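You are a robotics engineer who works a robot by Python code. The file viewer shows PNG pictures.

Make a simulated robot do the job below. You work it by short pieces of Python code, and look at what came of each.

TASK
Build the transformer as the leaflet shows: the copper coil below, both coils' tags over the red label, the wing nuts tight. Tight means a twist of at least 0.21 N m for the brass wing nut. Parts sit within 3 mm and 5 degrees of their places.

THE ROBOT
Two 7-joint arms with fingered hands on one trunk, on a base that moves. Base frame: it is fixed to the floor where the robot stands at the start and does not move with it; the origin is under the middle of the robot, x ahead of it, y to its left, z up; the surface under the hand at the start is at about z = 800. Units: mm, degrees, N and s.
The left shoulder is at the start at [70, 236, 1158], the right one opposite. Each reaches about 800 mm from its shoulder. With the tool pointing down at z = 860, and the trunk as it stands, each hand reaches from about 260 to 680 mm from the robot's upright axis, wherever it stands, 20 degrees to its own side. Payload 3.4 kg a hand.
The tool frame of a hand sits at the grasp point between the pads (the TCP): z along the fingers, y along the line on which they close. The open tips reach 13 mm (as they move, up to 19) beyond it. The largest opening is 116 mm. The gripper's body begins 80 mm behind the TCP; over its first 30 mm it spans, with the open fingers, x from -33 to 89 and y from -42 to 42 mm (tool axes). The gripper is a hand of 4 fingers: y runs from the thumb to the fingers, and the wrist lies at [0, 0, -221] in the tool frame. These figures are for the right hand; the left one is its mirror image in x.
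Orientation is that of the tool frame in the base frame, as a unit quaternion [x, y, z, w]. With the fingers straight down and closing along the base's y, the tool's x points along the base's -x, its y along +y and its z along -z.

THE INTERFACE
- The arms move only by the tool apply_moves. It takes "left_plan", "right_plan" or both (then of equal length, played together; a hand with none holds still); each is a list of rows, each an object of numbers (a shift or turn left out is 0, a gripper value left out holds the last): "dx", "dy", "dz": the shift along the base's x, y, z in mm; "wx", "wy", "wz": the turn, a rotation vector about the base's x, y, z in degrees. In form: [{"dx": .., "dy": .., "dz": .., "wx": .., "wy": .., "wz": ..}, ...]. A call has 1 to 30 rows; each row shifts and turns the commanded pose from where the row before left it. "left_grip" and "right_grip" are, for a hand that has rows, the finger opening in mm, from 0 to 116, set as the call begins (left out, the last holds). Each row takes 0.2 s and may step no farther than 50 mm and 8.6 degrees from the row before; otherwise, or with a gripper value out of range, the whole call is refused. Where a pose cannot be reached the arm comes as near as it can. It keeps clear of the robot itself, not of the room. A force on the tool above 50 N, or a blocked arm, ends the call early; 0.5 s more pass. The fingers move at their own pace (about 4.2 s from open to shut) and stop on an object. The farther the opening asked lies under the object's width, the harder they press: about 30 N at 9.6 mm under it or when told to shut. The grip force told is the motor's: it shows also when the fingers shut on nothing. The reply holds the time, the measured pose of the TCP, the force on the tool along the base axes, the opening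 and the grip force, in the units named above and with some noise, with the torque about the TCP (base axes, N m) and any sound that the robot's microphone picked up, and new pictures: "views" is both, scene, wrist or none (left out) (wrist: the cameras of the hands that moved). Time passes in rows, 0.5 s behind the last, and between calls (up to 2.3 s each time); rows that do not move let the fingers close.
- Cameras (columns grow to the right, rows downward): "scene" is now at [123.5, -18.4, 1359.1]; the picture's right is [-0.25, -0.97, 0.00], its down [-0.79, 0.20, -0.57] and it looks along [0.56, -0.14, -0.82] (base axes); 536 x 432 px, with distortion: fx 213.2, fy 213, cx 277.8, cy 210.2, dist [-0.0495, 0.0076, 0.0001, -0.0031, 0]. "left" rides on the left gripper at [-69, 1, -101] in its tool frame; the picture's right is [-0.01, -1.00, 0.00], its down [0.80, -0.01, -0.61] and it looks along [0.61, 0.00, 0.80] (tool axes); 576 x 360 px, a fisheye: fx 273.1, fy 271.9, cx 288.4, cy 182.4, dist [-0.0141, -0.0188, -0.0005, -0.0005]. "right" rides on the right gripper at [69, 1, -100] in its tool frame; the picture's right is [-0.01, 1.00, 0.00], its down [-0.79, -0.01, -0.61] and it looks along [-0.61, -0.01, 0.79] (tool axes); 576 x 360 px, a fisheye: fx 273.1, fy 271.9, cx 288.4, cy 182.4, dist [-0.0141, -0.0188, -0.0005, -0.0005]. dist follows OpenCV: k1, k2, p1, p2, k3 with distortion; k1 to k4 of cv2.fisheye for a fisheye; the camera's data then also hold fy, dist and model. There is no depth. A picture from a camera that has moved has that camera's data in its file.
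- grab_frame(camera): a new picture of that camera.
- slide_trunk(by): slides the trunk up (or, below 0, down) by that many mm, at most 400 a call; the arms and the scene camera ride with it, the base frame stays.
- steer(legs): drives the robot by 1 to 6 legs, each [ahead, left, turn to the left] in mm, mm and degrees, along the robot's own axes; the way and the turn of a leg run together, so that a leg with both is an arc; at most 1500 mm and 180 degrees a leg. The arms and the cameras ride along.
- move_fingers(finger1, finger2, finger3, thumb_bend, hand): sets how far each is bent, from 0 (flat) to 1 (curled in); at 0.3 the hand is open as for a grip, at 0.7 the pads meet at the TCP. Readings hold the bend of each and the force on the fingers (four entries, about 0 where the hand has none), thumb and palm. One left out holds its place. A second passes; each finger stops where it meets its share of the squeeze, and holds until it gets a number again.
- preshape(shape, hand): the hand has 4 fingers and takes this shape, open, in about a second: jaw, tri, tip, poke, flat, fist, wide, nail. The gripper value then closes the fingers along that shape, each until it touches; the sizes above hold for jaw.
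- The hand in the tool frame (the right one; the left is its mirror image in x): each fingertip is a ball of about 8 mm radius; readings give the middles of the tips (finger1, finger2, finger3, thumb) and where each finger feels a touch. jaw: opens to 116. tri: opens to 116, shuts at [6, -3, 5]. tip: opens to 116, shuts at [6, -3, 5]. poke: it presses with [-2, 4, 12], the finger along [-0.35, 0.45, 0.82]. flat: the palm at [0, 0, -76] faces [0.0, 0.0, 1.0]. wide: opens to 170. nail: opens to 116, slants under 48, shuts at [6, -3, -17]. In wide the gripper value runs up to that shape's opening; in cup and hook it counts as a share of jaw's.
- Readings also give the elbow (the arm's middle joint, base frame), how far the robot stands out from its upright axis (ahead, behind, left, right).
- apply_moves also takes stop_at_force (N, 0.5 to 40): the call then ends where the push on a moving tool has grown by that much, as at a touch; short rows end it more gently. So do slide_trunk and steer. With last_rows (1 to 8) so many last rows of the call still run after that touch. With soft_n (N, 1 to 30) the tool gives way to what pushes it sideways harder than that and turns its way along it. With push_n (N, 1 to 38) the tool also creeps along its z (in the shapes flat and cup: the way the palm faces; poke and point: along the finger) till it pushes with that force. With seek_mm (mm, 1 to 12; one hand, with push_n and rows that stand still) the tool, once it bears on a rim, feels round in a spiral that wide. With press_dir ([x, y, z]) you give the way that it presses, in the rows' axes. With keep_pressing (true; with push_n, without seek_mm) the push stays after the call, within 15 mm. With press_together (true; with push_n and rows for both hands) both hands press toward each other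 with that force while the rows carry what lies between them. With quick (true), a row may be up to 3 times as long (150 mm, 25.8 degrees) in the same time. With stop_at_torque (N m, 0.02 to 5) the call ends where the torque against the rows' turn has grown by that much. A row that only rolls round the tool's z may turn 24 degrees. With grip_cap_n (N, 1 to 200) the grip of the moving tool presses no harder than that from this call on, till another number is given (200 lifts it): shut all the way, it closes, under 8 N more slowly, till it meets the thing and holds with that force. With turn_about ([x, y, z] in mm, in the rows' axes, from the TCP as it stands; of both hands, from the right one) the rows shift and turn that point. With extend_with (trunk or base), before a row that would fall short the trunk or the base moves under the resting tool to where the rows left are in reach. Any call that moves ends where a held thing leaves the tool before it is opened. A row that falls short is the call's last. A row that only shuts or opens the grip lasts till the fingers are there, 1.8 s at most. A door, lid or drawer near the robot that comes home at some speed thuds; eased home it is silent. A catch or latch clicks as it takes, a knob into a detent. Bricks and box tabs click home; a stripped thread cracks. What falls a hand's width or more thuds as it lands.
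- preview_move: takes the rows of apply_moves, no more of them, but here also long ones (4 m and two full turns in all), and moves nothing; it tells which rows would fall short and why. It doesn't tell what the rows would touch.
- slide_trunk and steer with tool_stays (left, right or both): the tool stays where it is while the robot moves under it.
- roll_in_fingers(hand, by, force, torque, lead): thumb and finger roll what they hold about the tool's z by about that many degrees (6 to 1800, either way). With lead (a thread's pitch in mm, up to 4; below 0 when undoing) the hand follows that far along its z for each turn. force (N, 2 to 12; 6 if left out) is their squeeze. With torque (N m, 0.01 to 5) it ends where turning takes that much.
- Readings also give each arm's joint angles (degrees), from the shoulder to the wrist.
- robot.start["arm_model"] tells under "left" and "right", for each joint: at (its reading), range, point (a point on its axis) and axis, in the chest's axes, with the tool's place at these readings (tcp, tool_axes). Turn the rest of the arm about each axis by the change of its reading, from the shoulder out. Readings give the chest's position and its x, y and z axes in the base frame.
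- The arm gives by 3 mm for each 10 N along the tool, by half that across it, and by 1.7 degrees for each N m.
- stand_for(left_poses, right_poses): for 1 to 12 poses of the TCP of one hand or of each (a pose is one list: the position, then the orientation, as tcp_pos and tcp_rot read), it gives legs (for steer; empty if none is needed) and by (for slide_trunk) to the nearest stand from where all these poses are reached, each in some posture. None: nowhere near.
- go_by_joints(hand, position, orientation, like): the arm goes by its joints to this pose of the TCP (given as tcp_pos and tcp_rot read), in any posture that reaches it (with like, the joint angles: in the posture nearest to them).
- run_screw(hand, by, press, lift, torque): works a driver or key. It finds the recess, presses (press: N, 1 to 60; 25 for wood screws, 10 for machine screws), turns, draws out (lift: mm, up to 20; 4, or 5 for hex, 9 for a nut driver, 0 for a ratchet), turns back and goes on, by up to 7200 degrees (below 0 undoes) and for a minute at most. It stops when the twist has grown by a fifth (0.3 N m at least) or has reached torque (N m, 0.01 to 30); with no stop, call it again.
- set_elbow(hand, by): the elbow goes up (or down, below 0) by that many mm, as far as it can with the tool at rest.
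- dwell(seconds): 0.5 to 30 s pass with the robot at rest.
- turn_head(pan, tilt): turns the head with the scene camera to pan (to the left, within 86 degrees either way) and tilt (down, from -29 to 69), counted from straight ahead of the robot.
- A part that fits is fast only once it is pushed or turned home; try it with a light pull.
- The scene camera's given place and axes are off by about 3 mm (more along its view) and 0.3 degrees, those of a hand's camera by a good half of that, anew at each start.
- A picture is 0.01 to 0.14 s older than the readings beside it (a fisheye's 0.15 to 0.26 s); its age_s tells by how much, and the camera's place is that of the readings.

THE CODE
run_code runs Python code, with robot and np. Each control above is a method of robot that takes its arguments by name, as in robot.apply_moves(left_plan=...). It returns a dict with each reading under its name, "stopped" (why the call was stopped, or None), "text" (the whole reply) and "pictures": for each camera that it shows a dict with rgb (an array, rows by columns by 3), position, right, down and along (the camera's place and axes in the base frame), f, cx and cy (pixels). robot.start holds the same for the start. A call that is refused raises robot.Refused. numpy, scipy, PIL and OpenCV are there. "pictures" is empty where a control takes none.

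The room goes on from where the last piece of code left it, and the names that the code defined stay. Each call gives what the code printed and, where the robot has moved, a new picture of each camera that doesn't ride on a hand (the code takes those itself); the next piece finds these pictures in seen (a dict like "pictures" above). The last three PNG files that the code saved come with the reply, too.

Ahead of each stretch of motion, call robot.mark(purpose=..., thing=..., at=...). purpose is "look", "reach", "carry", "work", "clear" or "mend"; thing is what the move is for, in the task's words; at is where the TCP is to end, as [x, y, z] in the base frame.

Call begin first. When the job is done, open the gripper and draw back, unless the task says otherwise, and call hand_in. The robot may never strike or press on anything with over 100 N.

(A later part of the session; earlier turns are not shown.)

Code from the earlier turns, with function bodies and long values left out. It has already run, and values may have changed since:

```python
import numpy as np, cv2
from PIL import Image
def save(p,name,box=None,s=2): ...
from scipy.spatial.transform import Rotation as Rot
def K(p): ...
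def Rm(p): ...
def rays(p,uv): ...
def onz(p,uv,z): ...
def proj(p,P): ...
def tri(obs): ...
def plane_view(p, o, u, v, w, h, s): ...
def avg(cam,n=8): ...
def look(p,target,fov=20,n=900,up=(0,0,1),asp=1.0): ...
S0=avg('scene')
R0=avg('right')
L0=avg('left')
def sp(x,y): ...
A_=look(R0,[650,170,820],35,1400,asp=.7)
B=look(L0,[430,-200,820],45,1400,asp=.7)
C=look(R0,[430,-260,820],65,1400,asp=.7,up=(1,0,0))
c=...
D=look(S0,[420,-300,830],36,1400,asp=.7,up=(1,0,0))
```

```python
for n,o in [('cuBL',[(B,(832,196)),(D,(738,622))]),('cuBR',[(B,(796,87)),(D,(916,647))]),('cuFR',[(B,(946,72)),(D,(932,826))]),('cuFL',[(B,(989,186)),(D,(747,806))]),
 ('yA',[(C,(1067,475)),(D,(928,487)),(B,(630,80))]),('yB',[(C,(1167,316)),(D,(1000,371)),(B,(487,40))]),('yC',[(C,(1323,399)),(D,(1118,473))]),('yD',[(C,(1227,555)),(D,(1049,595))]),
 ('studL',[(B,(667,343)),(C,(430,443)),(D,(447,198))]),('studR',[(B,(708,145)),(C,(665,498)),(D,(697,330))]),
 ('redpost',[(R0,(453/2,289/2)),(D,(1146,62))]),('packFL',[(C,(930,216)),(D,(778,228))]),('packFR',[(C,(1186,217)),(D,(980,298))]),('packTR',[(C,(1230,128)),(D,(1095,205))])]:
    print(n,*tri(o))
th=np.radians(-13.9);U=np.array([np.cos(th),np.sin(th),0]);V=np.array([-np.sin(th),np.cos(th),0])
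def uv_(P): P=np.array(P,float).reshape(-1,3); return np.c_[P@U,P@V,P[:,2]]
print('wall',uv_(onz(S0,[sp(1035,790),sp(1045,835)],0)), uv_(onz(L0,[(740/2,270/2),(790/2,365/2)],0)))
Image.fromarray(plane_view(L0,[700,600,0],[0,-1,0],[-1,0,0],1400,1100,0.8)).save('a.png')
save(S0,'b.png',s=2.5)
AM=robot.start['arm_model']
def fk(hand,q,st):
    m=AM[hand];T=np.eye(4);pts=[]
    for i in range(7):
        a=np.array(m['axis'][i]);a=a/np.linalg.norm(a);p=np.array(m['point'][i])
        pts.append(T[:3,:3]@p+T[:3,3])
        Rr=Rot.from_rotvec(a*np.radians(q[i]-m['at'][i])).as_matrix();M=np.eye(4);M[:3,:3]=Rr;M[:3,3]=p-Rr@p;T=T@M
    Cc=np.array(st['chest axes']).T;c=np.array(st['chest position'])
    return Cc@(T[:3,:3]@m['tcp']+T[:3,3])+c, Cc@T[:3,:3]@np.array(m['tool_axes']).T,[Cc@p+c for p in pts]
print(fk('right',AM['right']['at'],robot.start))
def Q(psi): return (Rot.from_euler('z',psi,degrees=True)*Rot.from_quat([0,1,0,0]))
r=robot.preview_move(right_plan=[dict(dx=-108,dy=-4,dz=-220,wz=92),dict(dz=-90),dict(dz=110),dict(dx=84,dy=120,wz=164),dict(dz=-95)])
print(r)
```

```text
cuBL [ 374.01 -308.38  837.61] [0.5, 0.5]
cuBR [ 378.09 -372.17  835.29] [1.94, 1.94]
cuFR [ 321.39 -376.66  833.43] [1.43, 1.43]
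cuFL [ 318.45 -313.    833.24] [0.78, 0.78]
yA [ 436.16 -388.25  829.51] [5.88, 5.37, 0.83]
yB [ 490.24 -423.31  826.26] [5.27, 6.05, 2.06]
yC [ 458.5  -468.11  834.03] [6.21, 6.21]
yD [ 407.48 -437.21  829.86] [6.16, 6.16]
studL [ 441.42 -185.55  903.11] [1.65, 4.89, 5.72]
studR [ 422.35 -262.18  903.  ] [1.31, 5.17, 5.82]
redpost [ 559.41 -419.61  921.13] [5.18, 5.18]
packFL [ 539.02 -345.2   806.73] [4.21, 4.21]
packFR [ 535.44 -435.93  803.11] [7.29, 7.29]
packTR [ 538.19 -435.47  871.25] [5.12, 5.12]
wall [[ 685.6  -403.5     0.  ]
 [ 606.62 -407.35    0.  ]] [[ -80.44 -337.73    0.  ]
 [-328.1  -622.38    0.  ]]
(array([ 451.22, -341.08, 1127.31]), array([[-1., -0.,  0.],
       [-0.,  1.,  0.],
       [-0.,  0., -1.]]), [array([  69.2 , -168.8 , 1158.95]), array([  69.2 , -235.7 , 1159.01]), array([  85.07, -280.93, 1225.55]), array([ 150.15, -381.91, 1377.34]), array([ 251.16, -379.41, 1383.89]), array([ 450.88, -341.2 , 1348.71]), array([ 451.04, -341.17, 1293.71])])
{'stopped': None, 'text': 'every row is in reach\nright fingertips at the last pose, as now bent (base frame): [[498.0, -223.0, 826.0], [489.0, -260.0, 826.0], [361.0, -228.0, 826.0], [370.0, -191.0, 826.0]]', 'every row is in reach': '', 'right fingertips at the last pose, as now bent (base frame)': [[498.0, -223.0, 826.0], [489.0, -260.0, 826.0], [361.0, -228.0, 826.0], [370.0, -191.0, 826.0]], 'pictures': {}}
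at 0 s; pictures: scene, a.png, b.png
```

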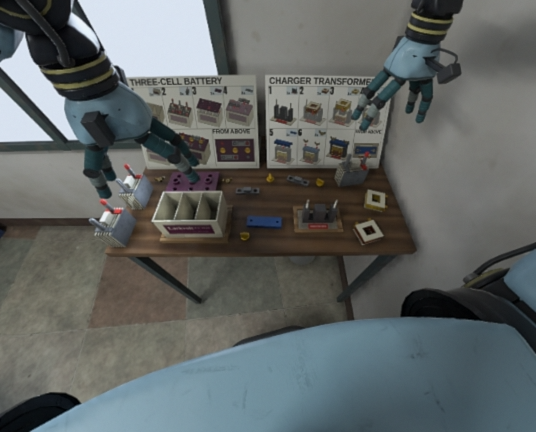

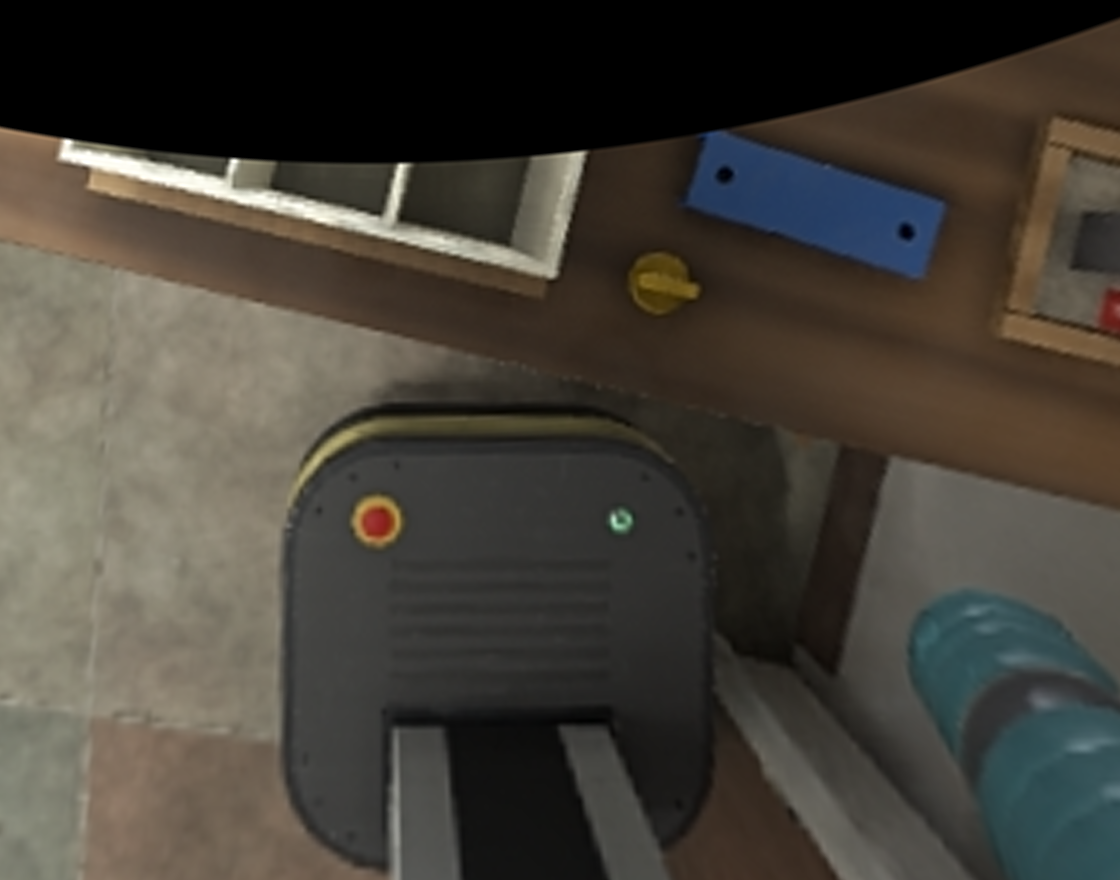

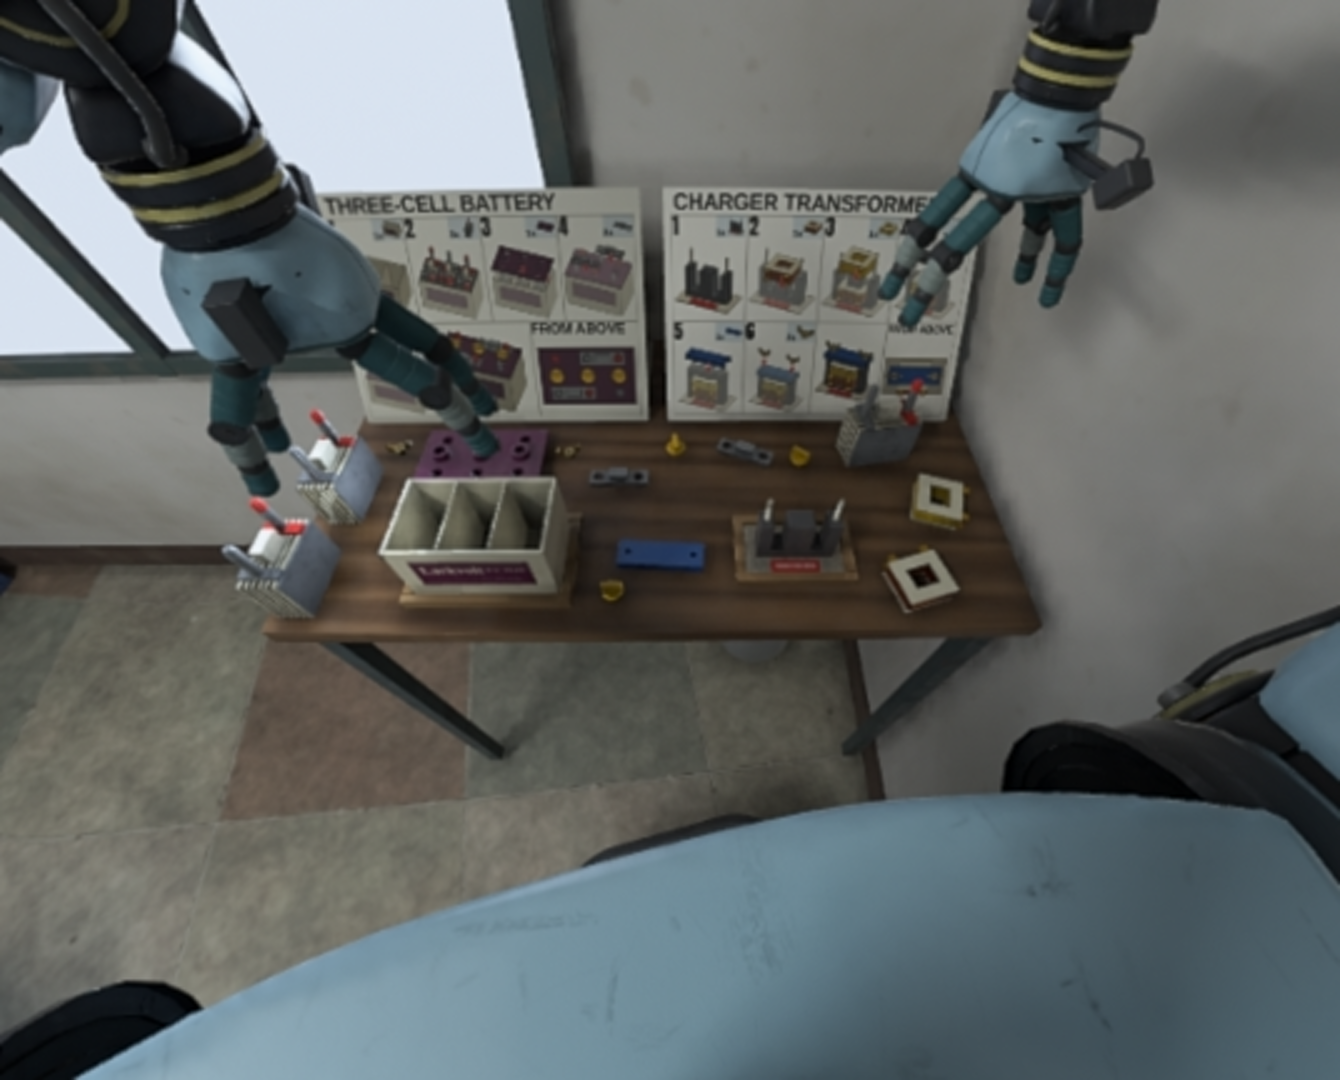

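```python
print('leg',uv_(onz(S0,[(503/2.5,753/2.5),(850/2.5,753/2.5)],0)))
def show(r,h=('left','right')):
    global ST
    ST=r
    print('t',r.get('clock'),'stopped',r['stopped'],'base',r.get('robot x, y, heading'),'chest',r.get('chest position'))
    for k in ([h] if isinstance(h,str) else h):
        Rr=Rot.from_quat(r[k+'_tcp_rot']).as_matrix()
        print(k,r[k+'_tcp_pos'],'psi %.1f'%(np.degrees(np.arctan2(Rr[1,1],Rr[0,1]))-90),'z',Rr[:,2].round(3),'F',r[k+'_force'],'T',r[k+'_torque'],'w',r[k+'_gripper_width'],'g',r[k+'_grasp_force'])
        print('   q',r[k+'_joint angles'],'elbow uv',uv_(r[k+'_elbow'])[0].round(),'ff',r[k+'_finger forces'],'tips',r[k+'_fingertips'],'bend',r[k+'_bend'])
    base=set(robot.start.keys())
    for k in r:
        if k not in base: print('  +',k,':',r[k])
robot.mark(purpose='reach',thing='copper coil',at=[513,-272,1124])
r=robot.steer(legs=[[133,185,-13.9]]);show(r)
S1=avg('scene');R1=avg('right');L1=avg('left')
save(S1,'a.png',s=2.5);save(L1,'b.png');save(R1,'c.png')
```

```text
leg [[ 406.96  472.28    0.  ]
 [ 401.19 -367.97    0.  ]]
t 2.4 stopped None base [153.9, 159.8, -14.1] chest [156.9, 162.0, 1157.9]
left [563.8, 181.9, 1123.8] psi -14.0 z [-0.  0. -1.] F [1.2, -0.5, 0.5] T [0.01, 0.0, 0.03] w 115.9 g 0.1
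   q [103.4, 37.1, -70.7, 106.9, -70.6, 112.3, -14.4] elbow uv [ 407.  574. 1222.] ff [0.0, 0.0, 0.1, 0.0, 0.0, 0.0] tips [[-18.3, 65.9, 4.8], [19.0, 65.9, 5.1], [18.7, -66.3, 5.3], [-18.9, -66.0, 5.2]] bend [0.3, 0.3, 0.3, 0.3]
right [511.6, -279.1, 1125.2] psi -14.1 z [-0.  0. -1.] F [0.2, -0.7, 0.3] T [-0.01, 0.0, -0.01] w 115.9 g 0.1
   q [-13.5, 146.6, 10.8, 92.9, -35.3, 80.2, 100.8] elbow uv [ 258. -184. 1376.] ff [0.0, 0.0, 0.0, 0.1, 0.0, 0.0] tips [[19.0, 66.5, 4.7], [-19.1, 65.7, 5.0], [-19.0, -66.2, 5.1], [18.5, -66.0, 4.6]] bend [0.3, 0.3, 0.3, 0.3]
at 2 s; pictures: scene, a.png, b.png, c.png
```

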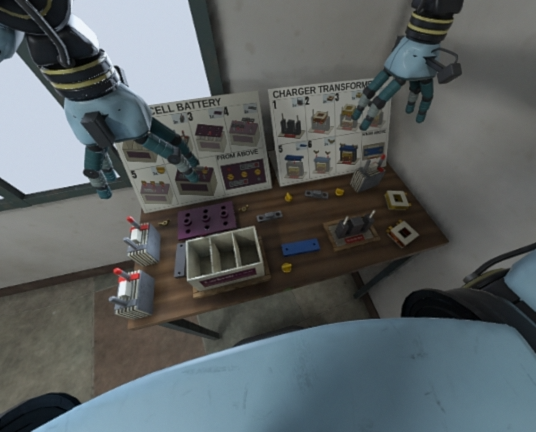

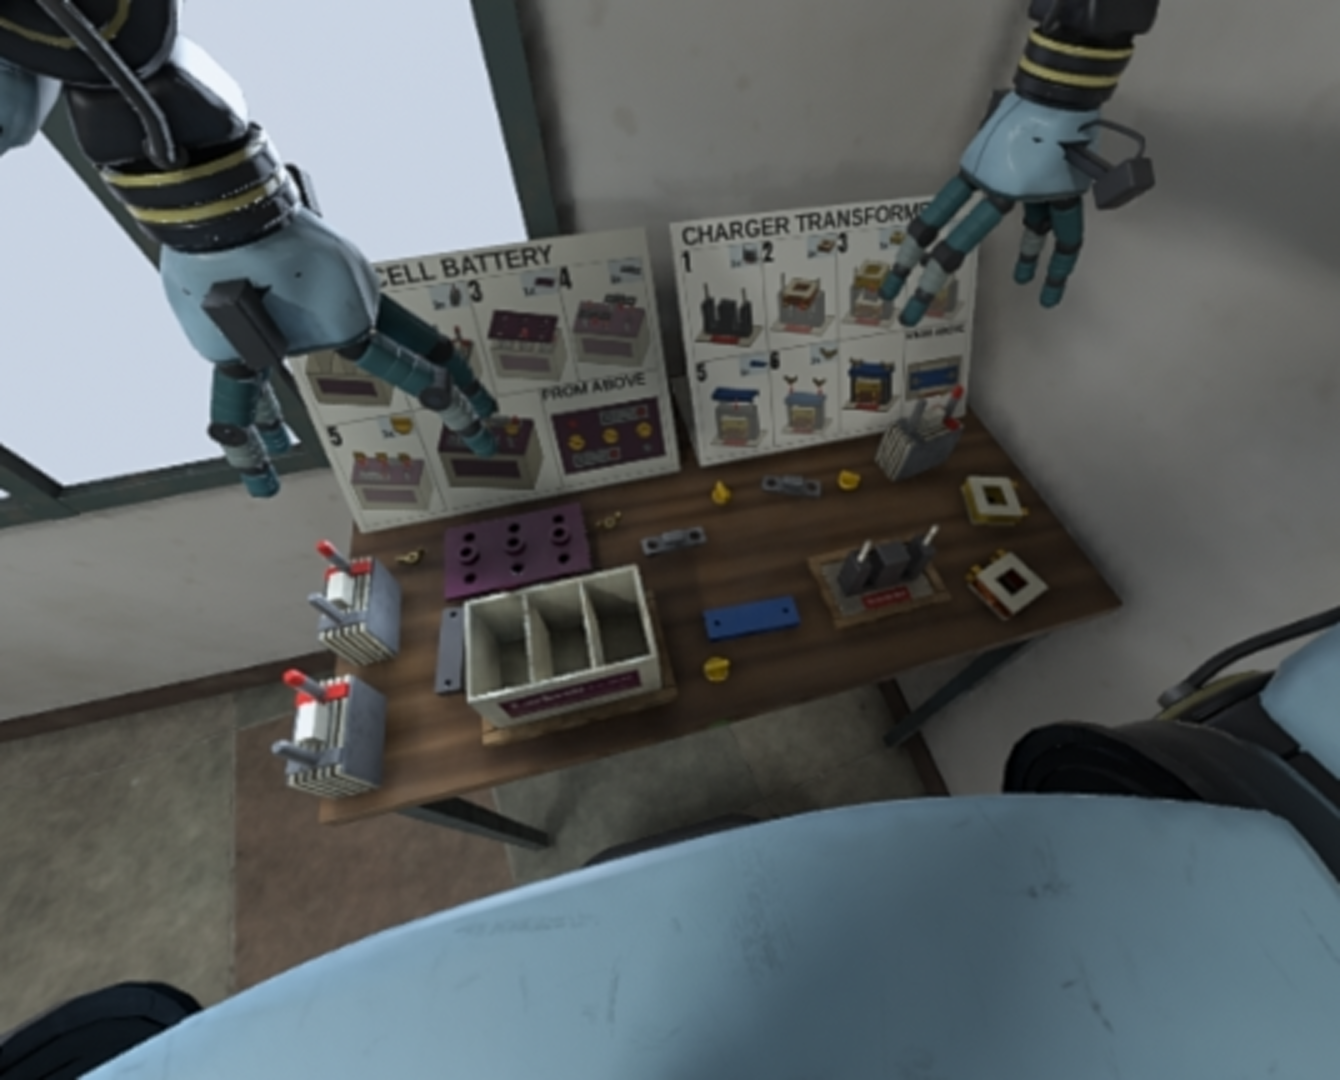

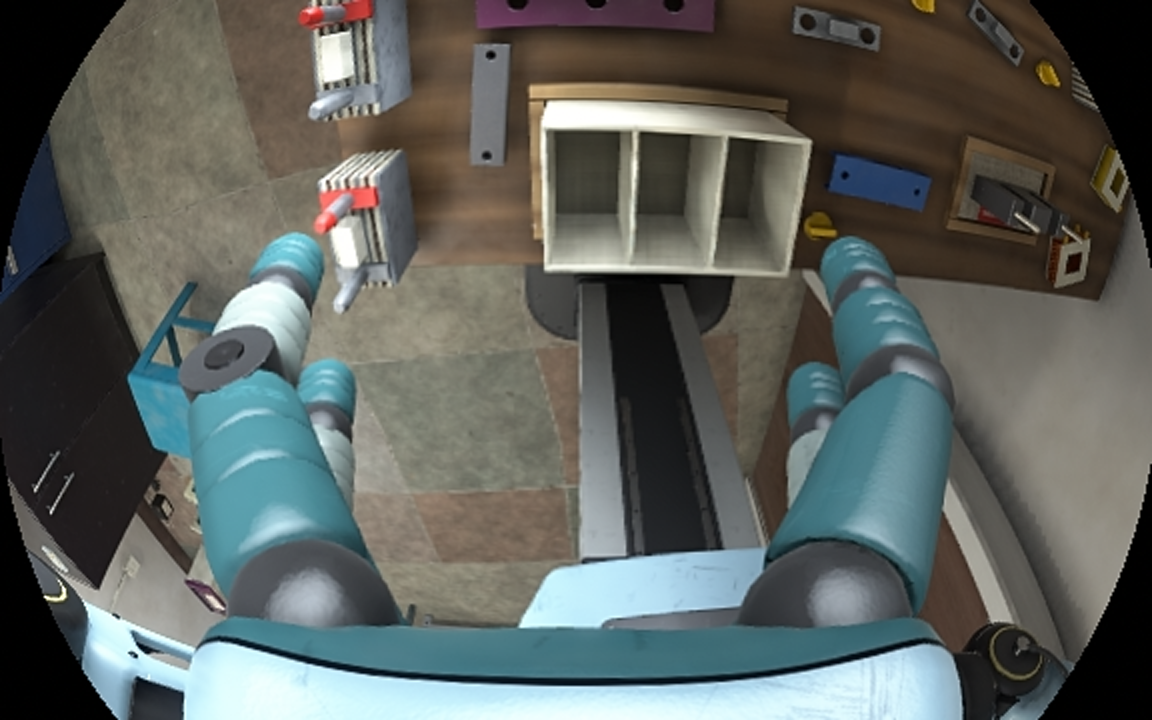

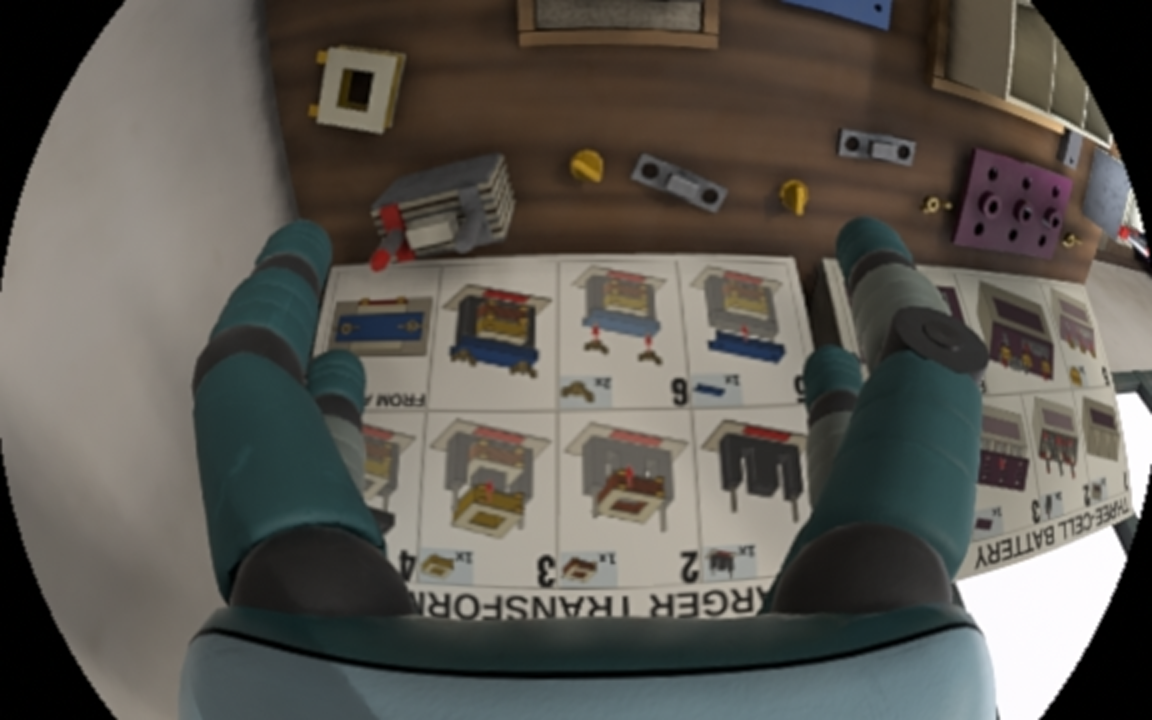

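```python
def ortho(p,c,z,w,h,s):
    c=np.array([c[0],c[1],0.]);o=c+V*w/2+U*h/2;o[2]=z
    return plane_view(p,o,-V,-U,w,h,s)
def W(u,v,z): return u*U+v*V+np.array([0,0,z])
for n,o in [('yoke h1',[(L1,(491/2,55/2)),(S1,(453/2.5,613/2.5)),(R1,(1068/2,162/2)),(A_,(517,436))]),('yoke h2',[(L1,(487/2,155/2)),(S1,(448/2.5,683/2.5))]),('caseBL',[(L1,(542/2,124/2)),(S1,(464/2.5,602/2.5)),(A_,(400,287))]),('nut1',[(R1,(1070/2,241/2)),(S1,(410/2.5,558/2.5)),(S0,sp(320,478))]),('nut2',[(R1,(932/2,205/2)),(S1,(609/2.5,522/2.5)),(S0,sp(589,482))])]:
    X,e=tri(o);print(n,X,uv_(X),e)
robot.mark(purpose='reach',thing='copper coil',at=[347,-345,816])
r=robot.preshape(shape='tri',hand='right');show(r,'right')
save(avg('right',2),'a.png')
```

```text
yoke h1 [617.91 231.43 817.51] [[544.22 373.09 817.51]] [3.62, 7.18, 2.26, 5.11]
yoke h2 [543.8  255.01 827.36] [[466.61 378.18 827.36]] [2.57, 2.57]
caseBL [570.84 201.2  902.68] [[505.79 332.44 902.68]] [2.23, 5.07, 4.6]
nut1 [722.8  257.63 814.99] [[639.74 423.72 814.99]] [3.81, 2.53, 1.65]
nut2 [657.12  26.02 815.2 ] [[631.63 183.12 815.2 ]] [5.19, 2.73, 2.6]
t 3.3 stopped None base [153.9, 159.8, -14.1] chest [157.2, 162.0, 1158.2]
right [511.2, -279.2, 1125.7] psi -14.1 z [-0.  0. -1.] F [-0.5, 0.4, -0.3] T [0.01, 0.02, -0.03] w 115.9 g 0.0
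   q [-13.5, 146.6, 10.8, 92.9, -35.3, 80.2, 100.8] elbow uv [ 258. -184. 1376.] ff [0.0, 0.0, 0.0, 0.0, 0.1, 0.0] tips [[19.0, 66.5, 4.7], [-19.1, 65.7, 5.0], [-19.0, -66.2, 5.1], [18.5, -66.0, 4.6]] bend [0.3, 0.3, 0.3, 0.3]
at 3 s; pictures: scene, a.png
```

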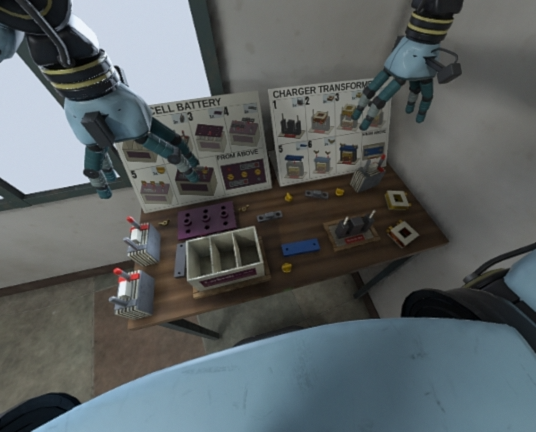

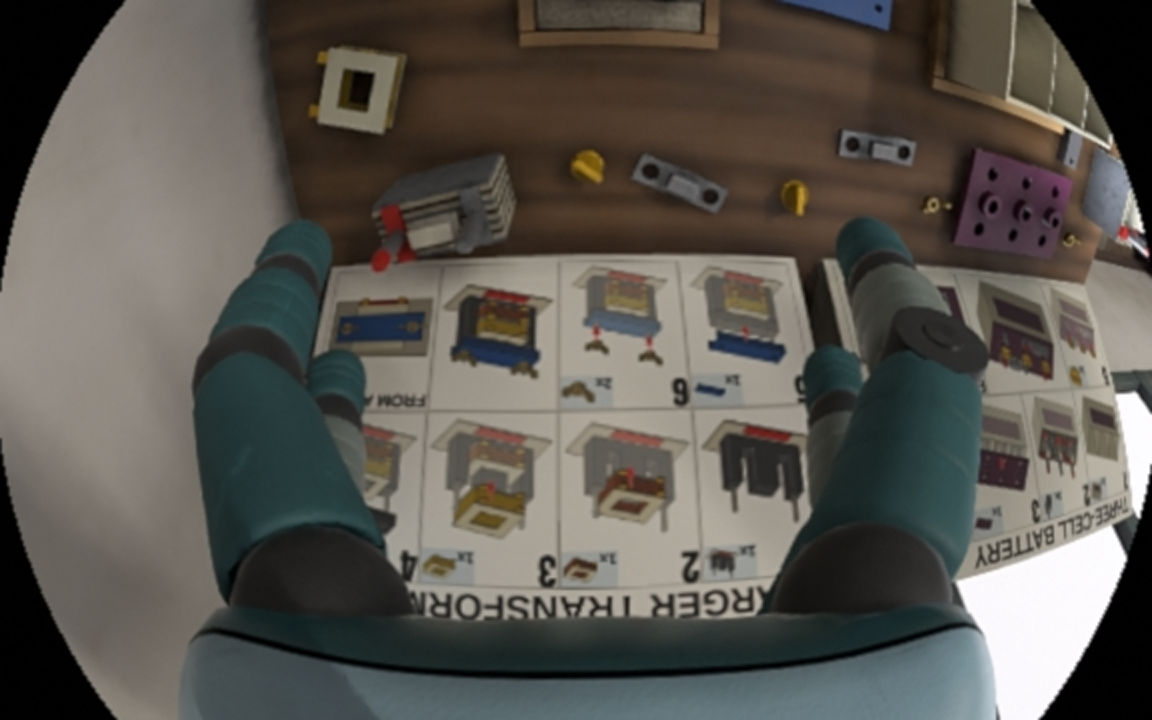

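```python
from scipy.interpolate import PchipInterpolator
def pose(h,st=None):
    st=st or ST
    return np.array(st[h+'_tcp_pos'],float),Rot.from_quat(st[h+'_tcp_rot'])
CMD={'left':pose('left'),'right':pose('right')}
def psi_of(Rr):
    m=Rr.as_matrix();return np.degrees(np.arctan2(m[1,1],m[0,1]))-90
def mkrows(p0,R0_,Ps,Rs):
    rows=[]
    for p,Rr in zip(Ps,Rs):
        d=p-p0;w=(Rr*R0_.inv()).as_rotvec(degrees=True)
        rows.append(dict(dx=float(d[0]),dy=float(d[1]),dz=float(d[2]),wx=float(w[0]),wy=float(w[1]),wz=float(w[2])));p0,R0_=p,Rr
    return rows
def split(Rr,near):
    # R = tilt * Q(psi)
    z=Rr.as_matrix()[:,2];ax=np.cross([0,0,-1],z);s=np.linalg.norm(ax)
    t=ax/s*np.degrees(np.arctan2(s,-z[2])) if s>1e-9 else np.zeros(3)
    ps=psi_of(Rot.from_rotvec(t,degrees=True).inv()*Rr)
    return ps+360*round((near-ps)/360),t[:2]
PSI={'left':-14.,'right':-14.}
def QT(psi,t=(0,0)): return Rot.from_rotvec([t[0],t[1],0],degrees=True)*Q(psi)
def path(h,wps,v=35,w=7.5,n=None):
    # wps: (pos,psi[,tilt]) ; smooth path through them
    p0,Rc=CMD[h];ps,t=split(Rc,PSI[h])
    X=[np.r_[p0,ps,t]]+[np.r_[a[0],a[1],(a[2] if len(a)>2 else (0,0))] for a in wps];X=np.array(X,float)
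    def cost(D): return np.maximum(np.linalg.norm(D[:,:3],axis=1)/v,np.linalg.norm(D[:,3:],axis=1)/w)
    s=np.r_[0,np.cumsum(cost(np.diff(X,axis=0))+1e-6)]
    F=PchipInterpolator(s,X)(np.linspace(0,s[-1],600))
    s2=np.r_[0,np.cumsum(cost(np.diff(F,axis=0))+1e-9)]
    n=n or max(1,int(np.ceil(s2[-1]))+(1 if s2[-1]>3 else 0))
    wt=np.ones(n)
    if n>3: wt[0]=wt[-1]=.5
    tt=np.cumsum(wt)/wt.sum()*s2[-1]
    Y=np.stack([np.interp(tt,s2,F[:,i]) for i in range(6)],1)
    return mkrows(p0,Rc,Y[:,:3],[QT(y[3],y[4:]) for y in Y]),Y
def go(h,wps,v=35,w=7.5,grip=None,hold=0,prev=False,quiet=False,**kw):
    rows,Y=path(h,wps,v,w);rows+= [dict(dx=0)]*hold
    if prev:
        for i in range(0,1): print(len(rows),robot.preview_move(**{h+'_plan':path(h,wps,v,w,n=min(len(Y),30))[0]})['text'])
        return
    for i in range(0,len(rows),30):
        a={h+'_plan':rows[i:i+30]}
        if grip is not None and i==0: a[h+'_grip']=grip
        r=robot.apply_moves(**a,**kw)
        if r['stopped']: break
    PSI[h]=Y[-1,3];CMD[h]=(Y[-1,:3].copy(),QT(Y[-1,3],Y[-1,4:]))
    if r['stopped'] or 'push_n' in kw or 'soft_n' in kw: CMD[h]=pose(h,r)
    global ST;ST=r
    if not quiet: show(r,h)
    return r
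go('right',[([347,-345,925],94)],prev=True)
r=go('right',[([347,-345,925],94)],grip=100)
R2=avg('right');save(R2,'a.png')
```

```text
16 every row is in reach
right fingertips at the last pose, as now bent (base frame): [[283.0, -368.0, 920.0], [280.0, -330.0, 920.0], [412.0, -321.0, 920.0], [414.0, -358.0, 920.0]]
t 7.7 stopped None base [153.9, 159.8, -14.1] chest [156.4, 162.6, 1157.5]
right [347.0, -344.2, 924.6] psi -266.0 z [-0.  0. -1.] F [-0.5, 0.6, -0.2] T [0.0, 0.0, 0.02] w 100.8 g 0.1
   q [27.5, 119.3, -44.9, 125.1, -75.4, 64.7, -4.0] elbow uv [ 142. -289. 1269.] ff [0.0, 0.0, 0.0, 0.0, 0.1, 0.0] tips [[18.9, 58.2, 5.1], [-18.3, 57.6, 4.6], [-18.5, -57.1, 5.8], [19.5, -57.7, 4.6]] bend [0.36, 0.36, 0.36, 0.35]
  + right joints allow a turn about the tool's z of : [190.0, -170.0]
at 8 s; pictures: scene, a.png
```

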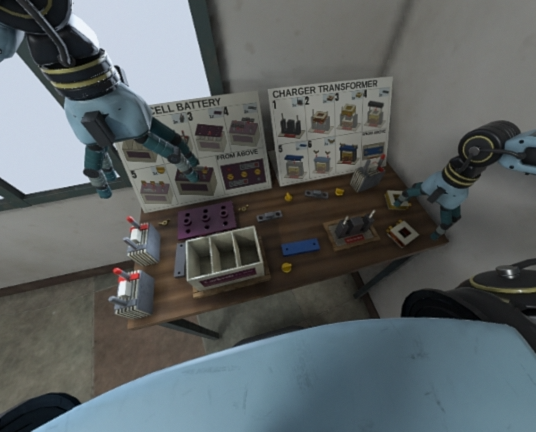

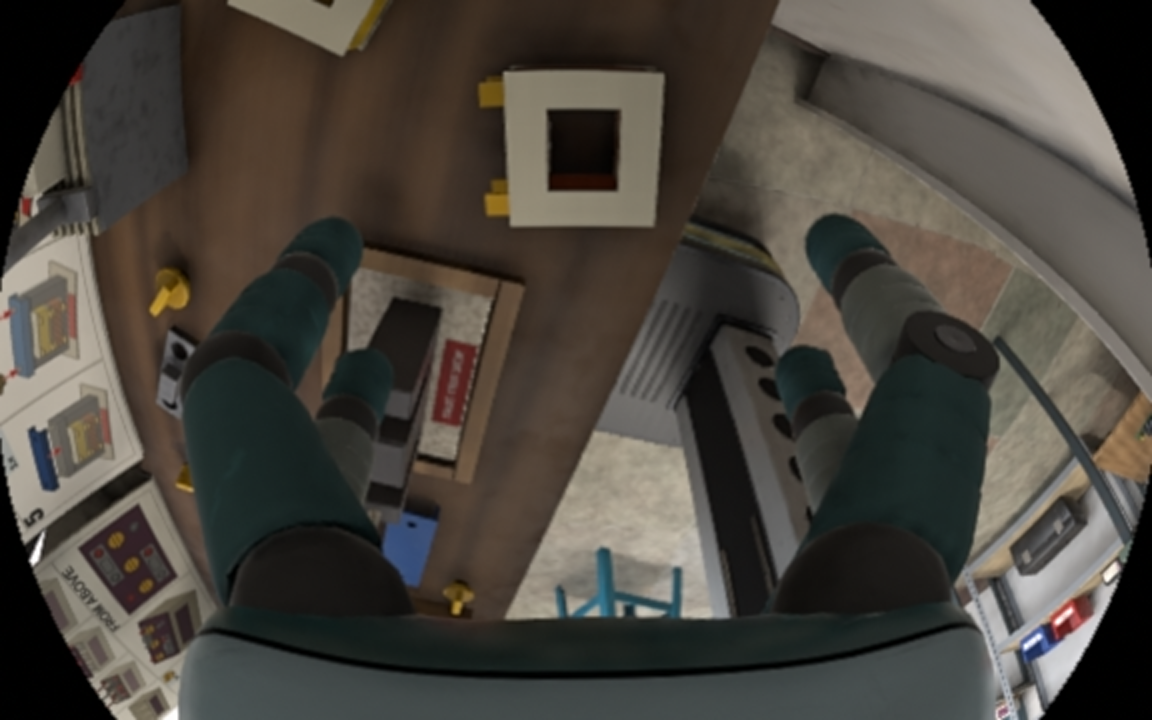

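```python
S2=avg('scene')
def grid(img,step=100):
    a=np.ascontiguousarray(img.copy())
    for x in range(0,a.shape[1],step):
        cv2.putText(a,str(x),(x+2,12),0,.4,(0,255,255),1)
        for y in range(0,a.shape[0],step): cv2.drawMarker(a,(x,y),(0,255,255),cv2.MARKER_CROSS,6,1)
    for y in range(0,a.shape[0],step): cv2.putText(a,str(y),(2,y+12),0,.4,(0,255,255),1)
    return a
def br(a,g=.7): return (255*(a/255.)**g).astype(np.uint8)
E=look(R2,[385,-285,815],68,1400,asp=.9,up=(1,0,0));save(br(E['rgb']),'a.png',s=1)
save(br(look(S2,W(720,-165,915),42,1400,asp=.7)['rgb']),'b.png',s=1)
F_=look(L1,[410,-260,825],30,1400,asp=.8);save(br(F_['rgb']),'c.png',s=1)
```

```text
at 8 s; pictures: a.png, b.png, c.png
```

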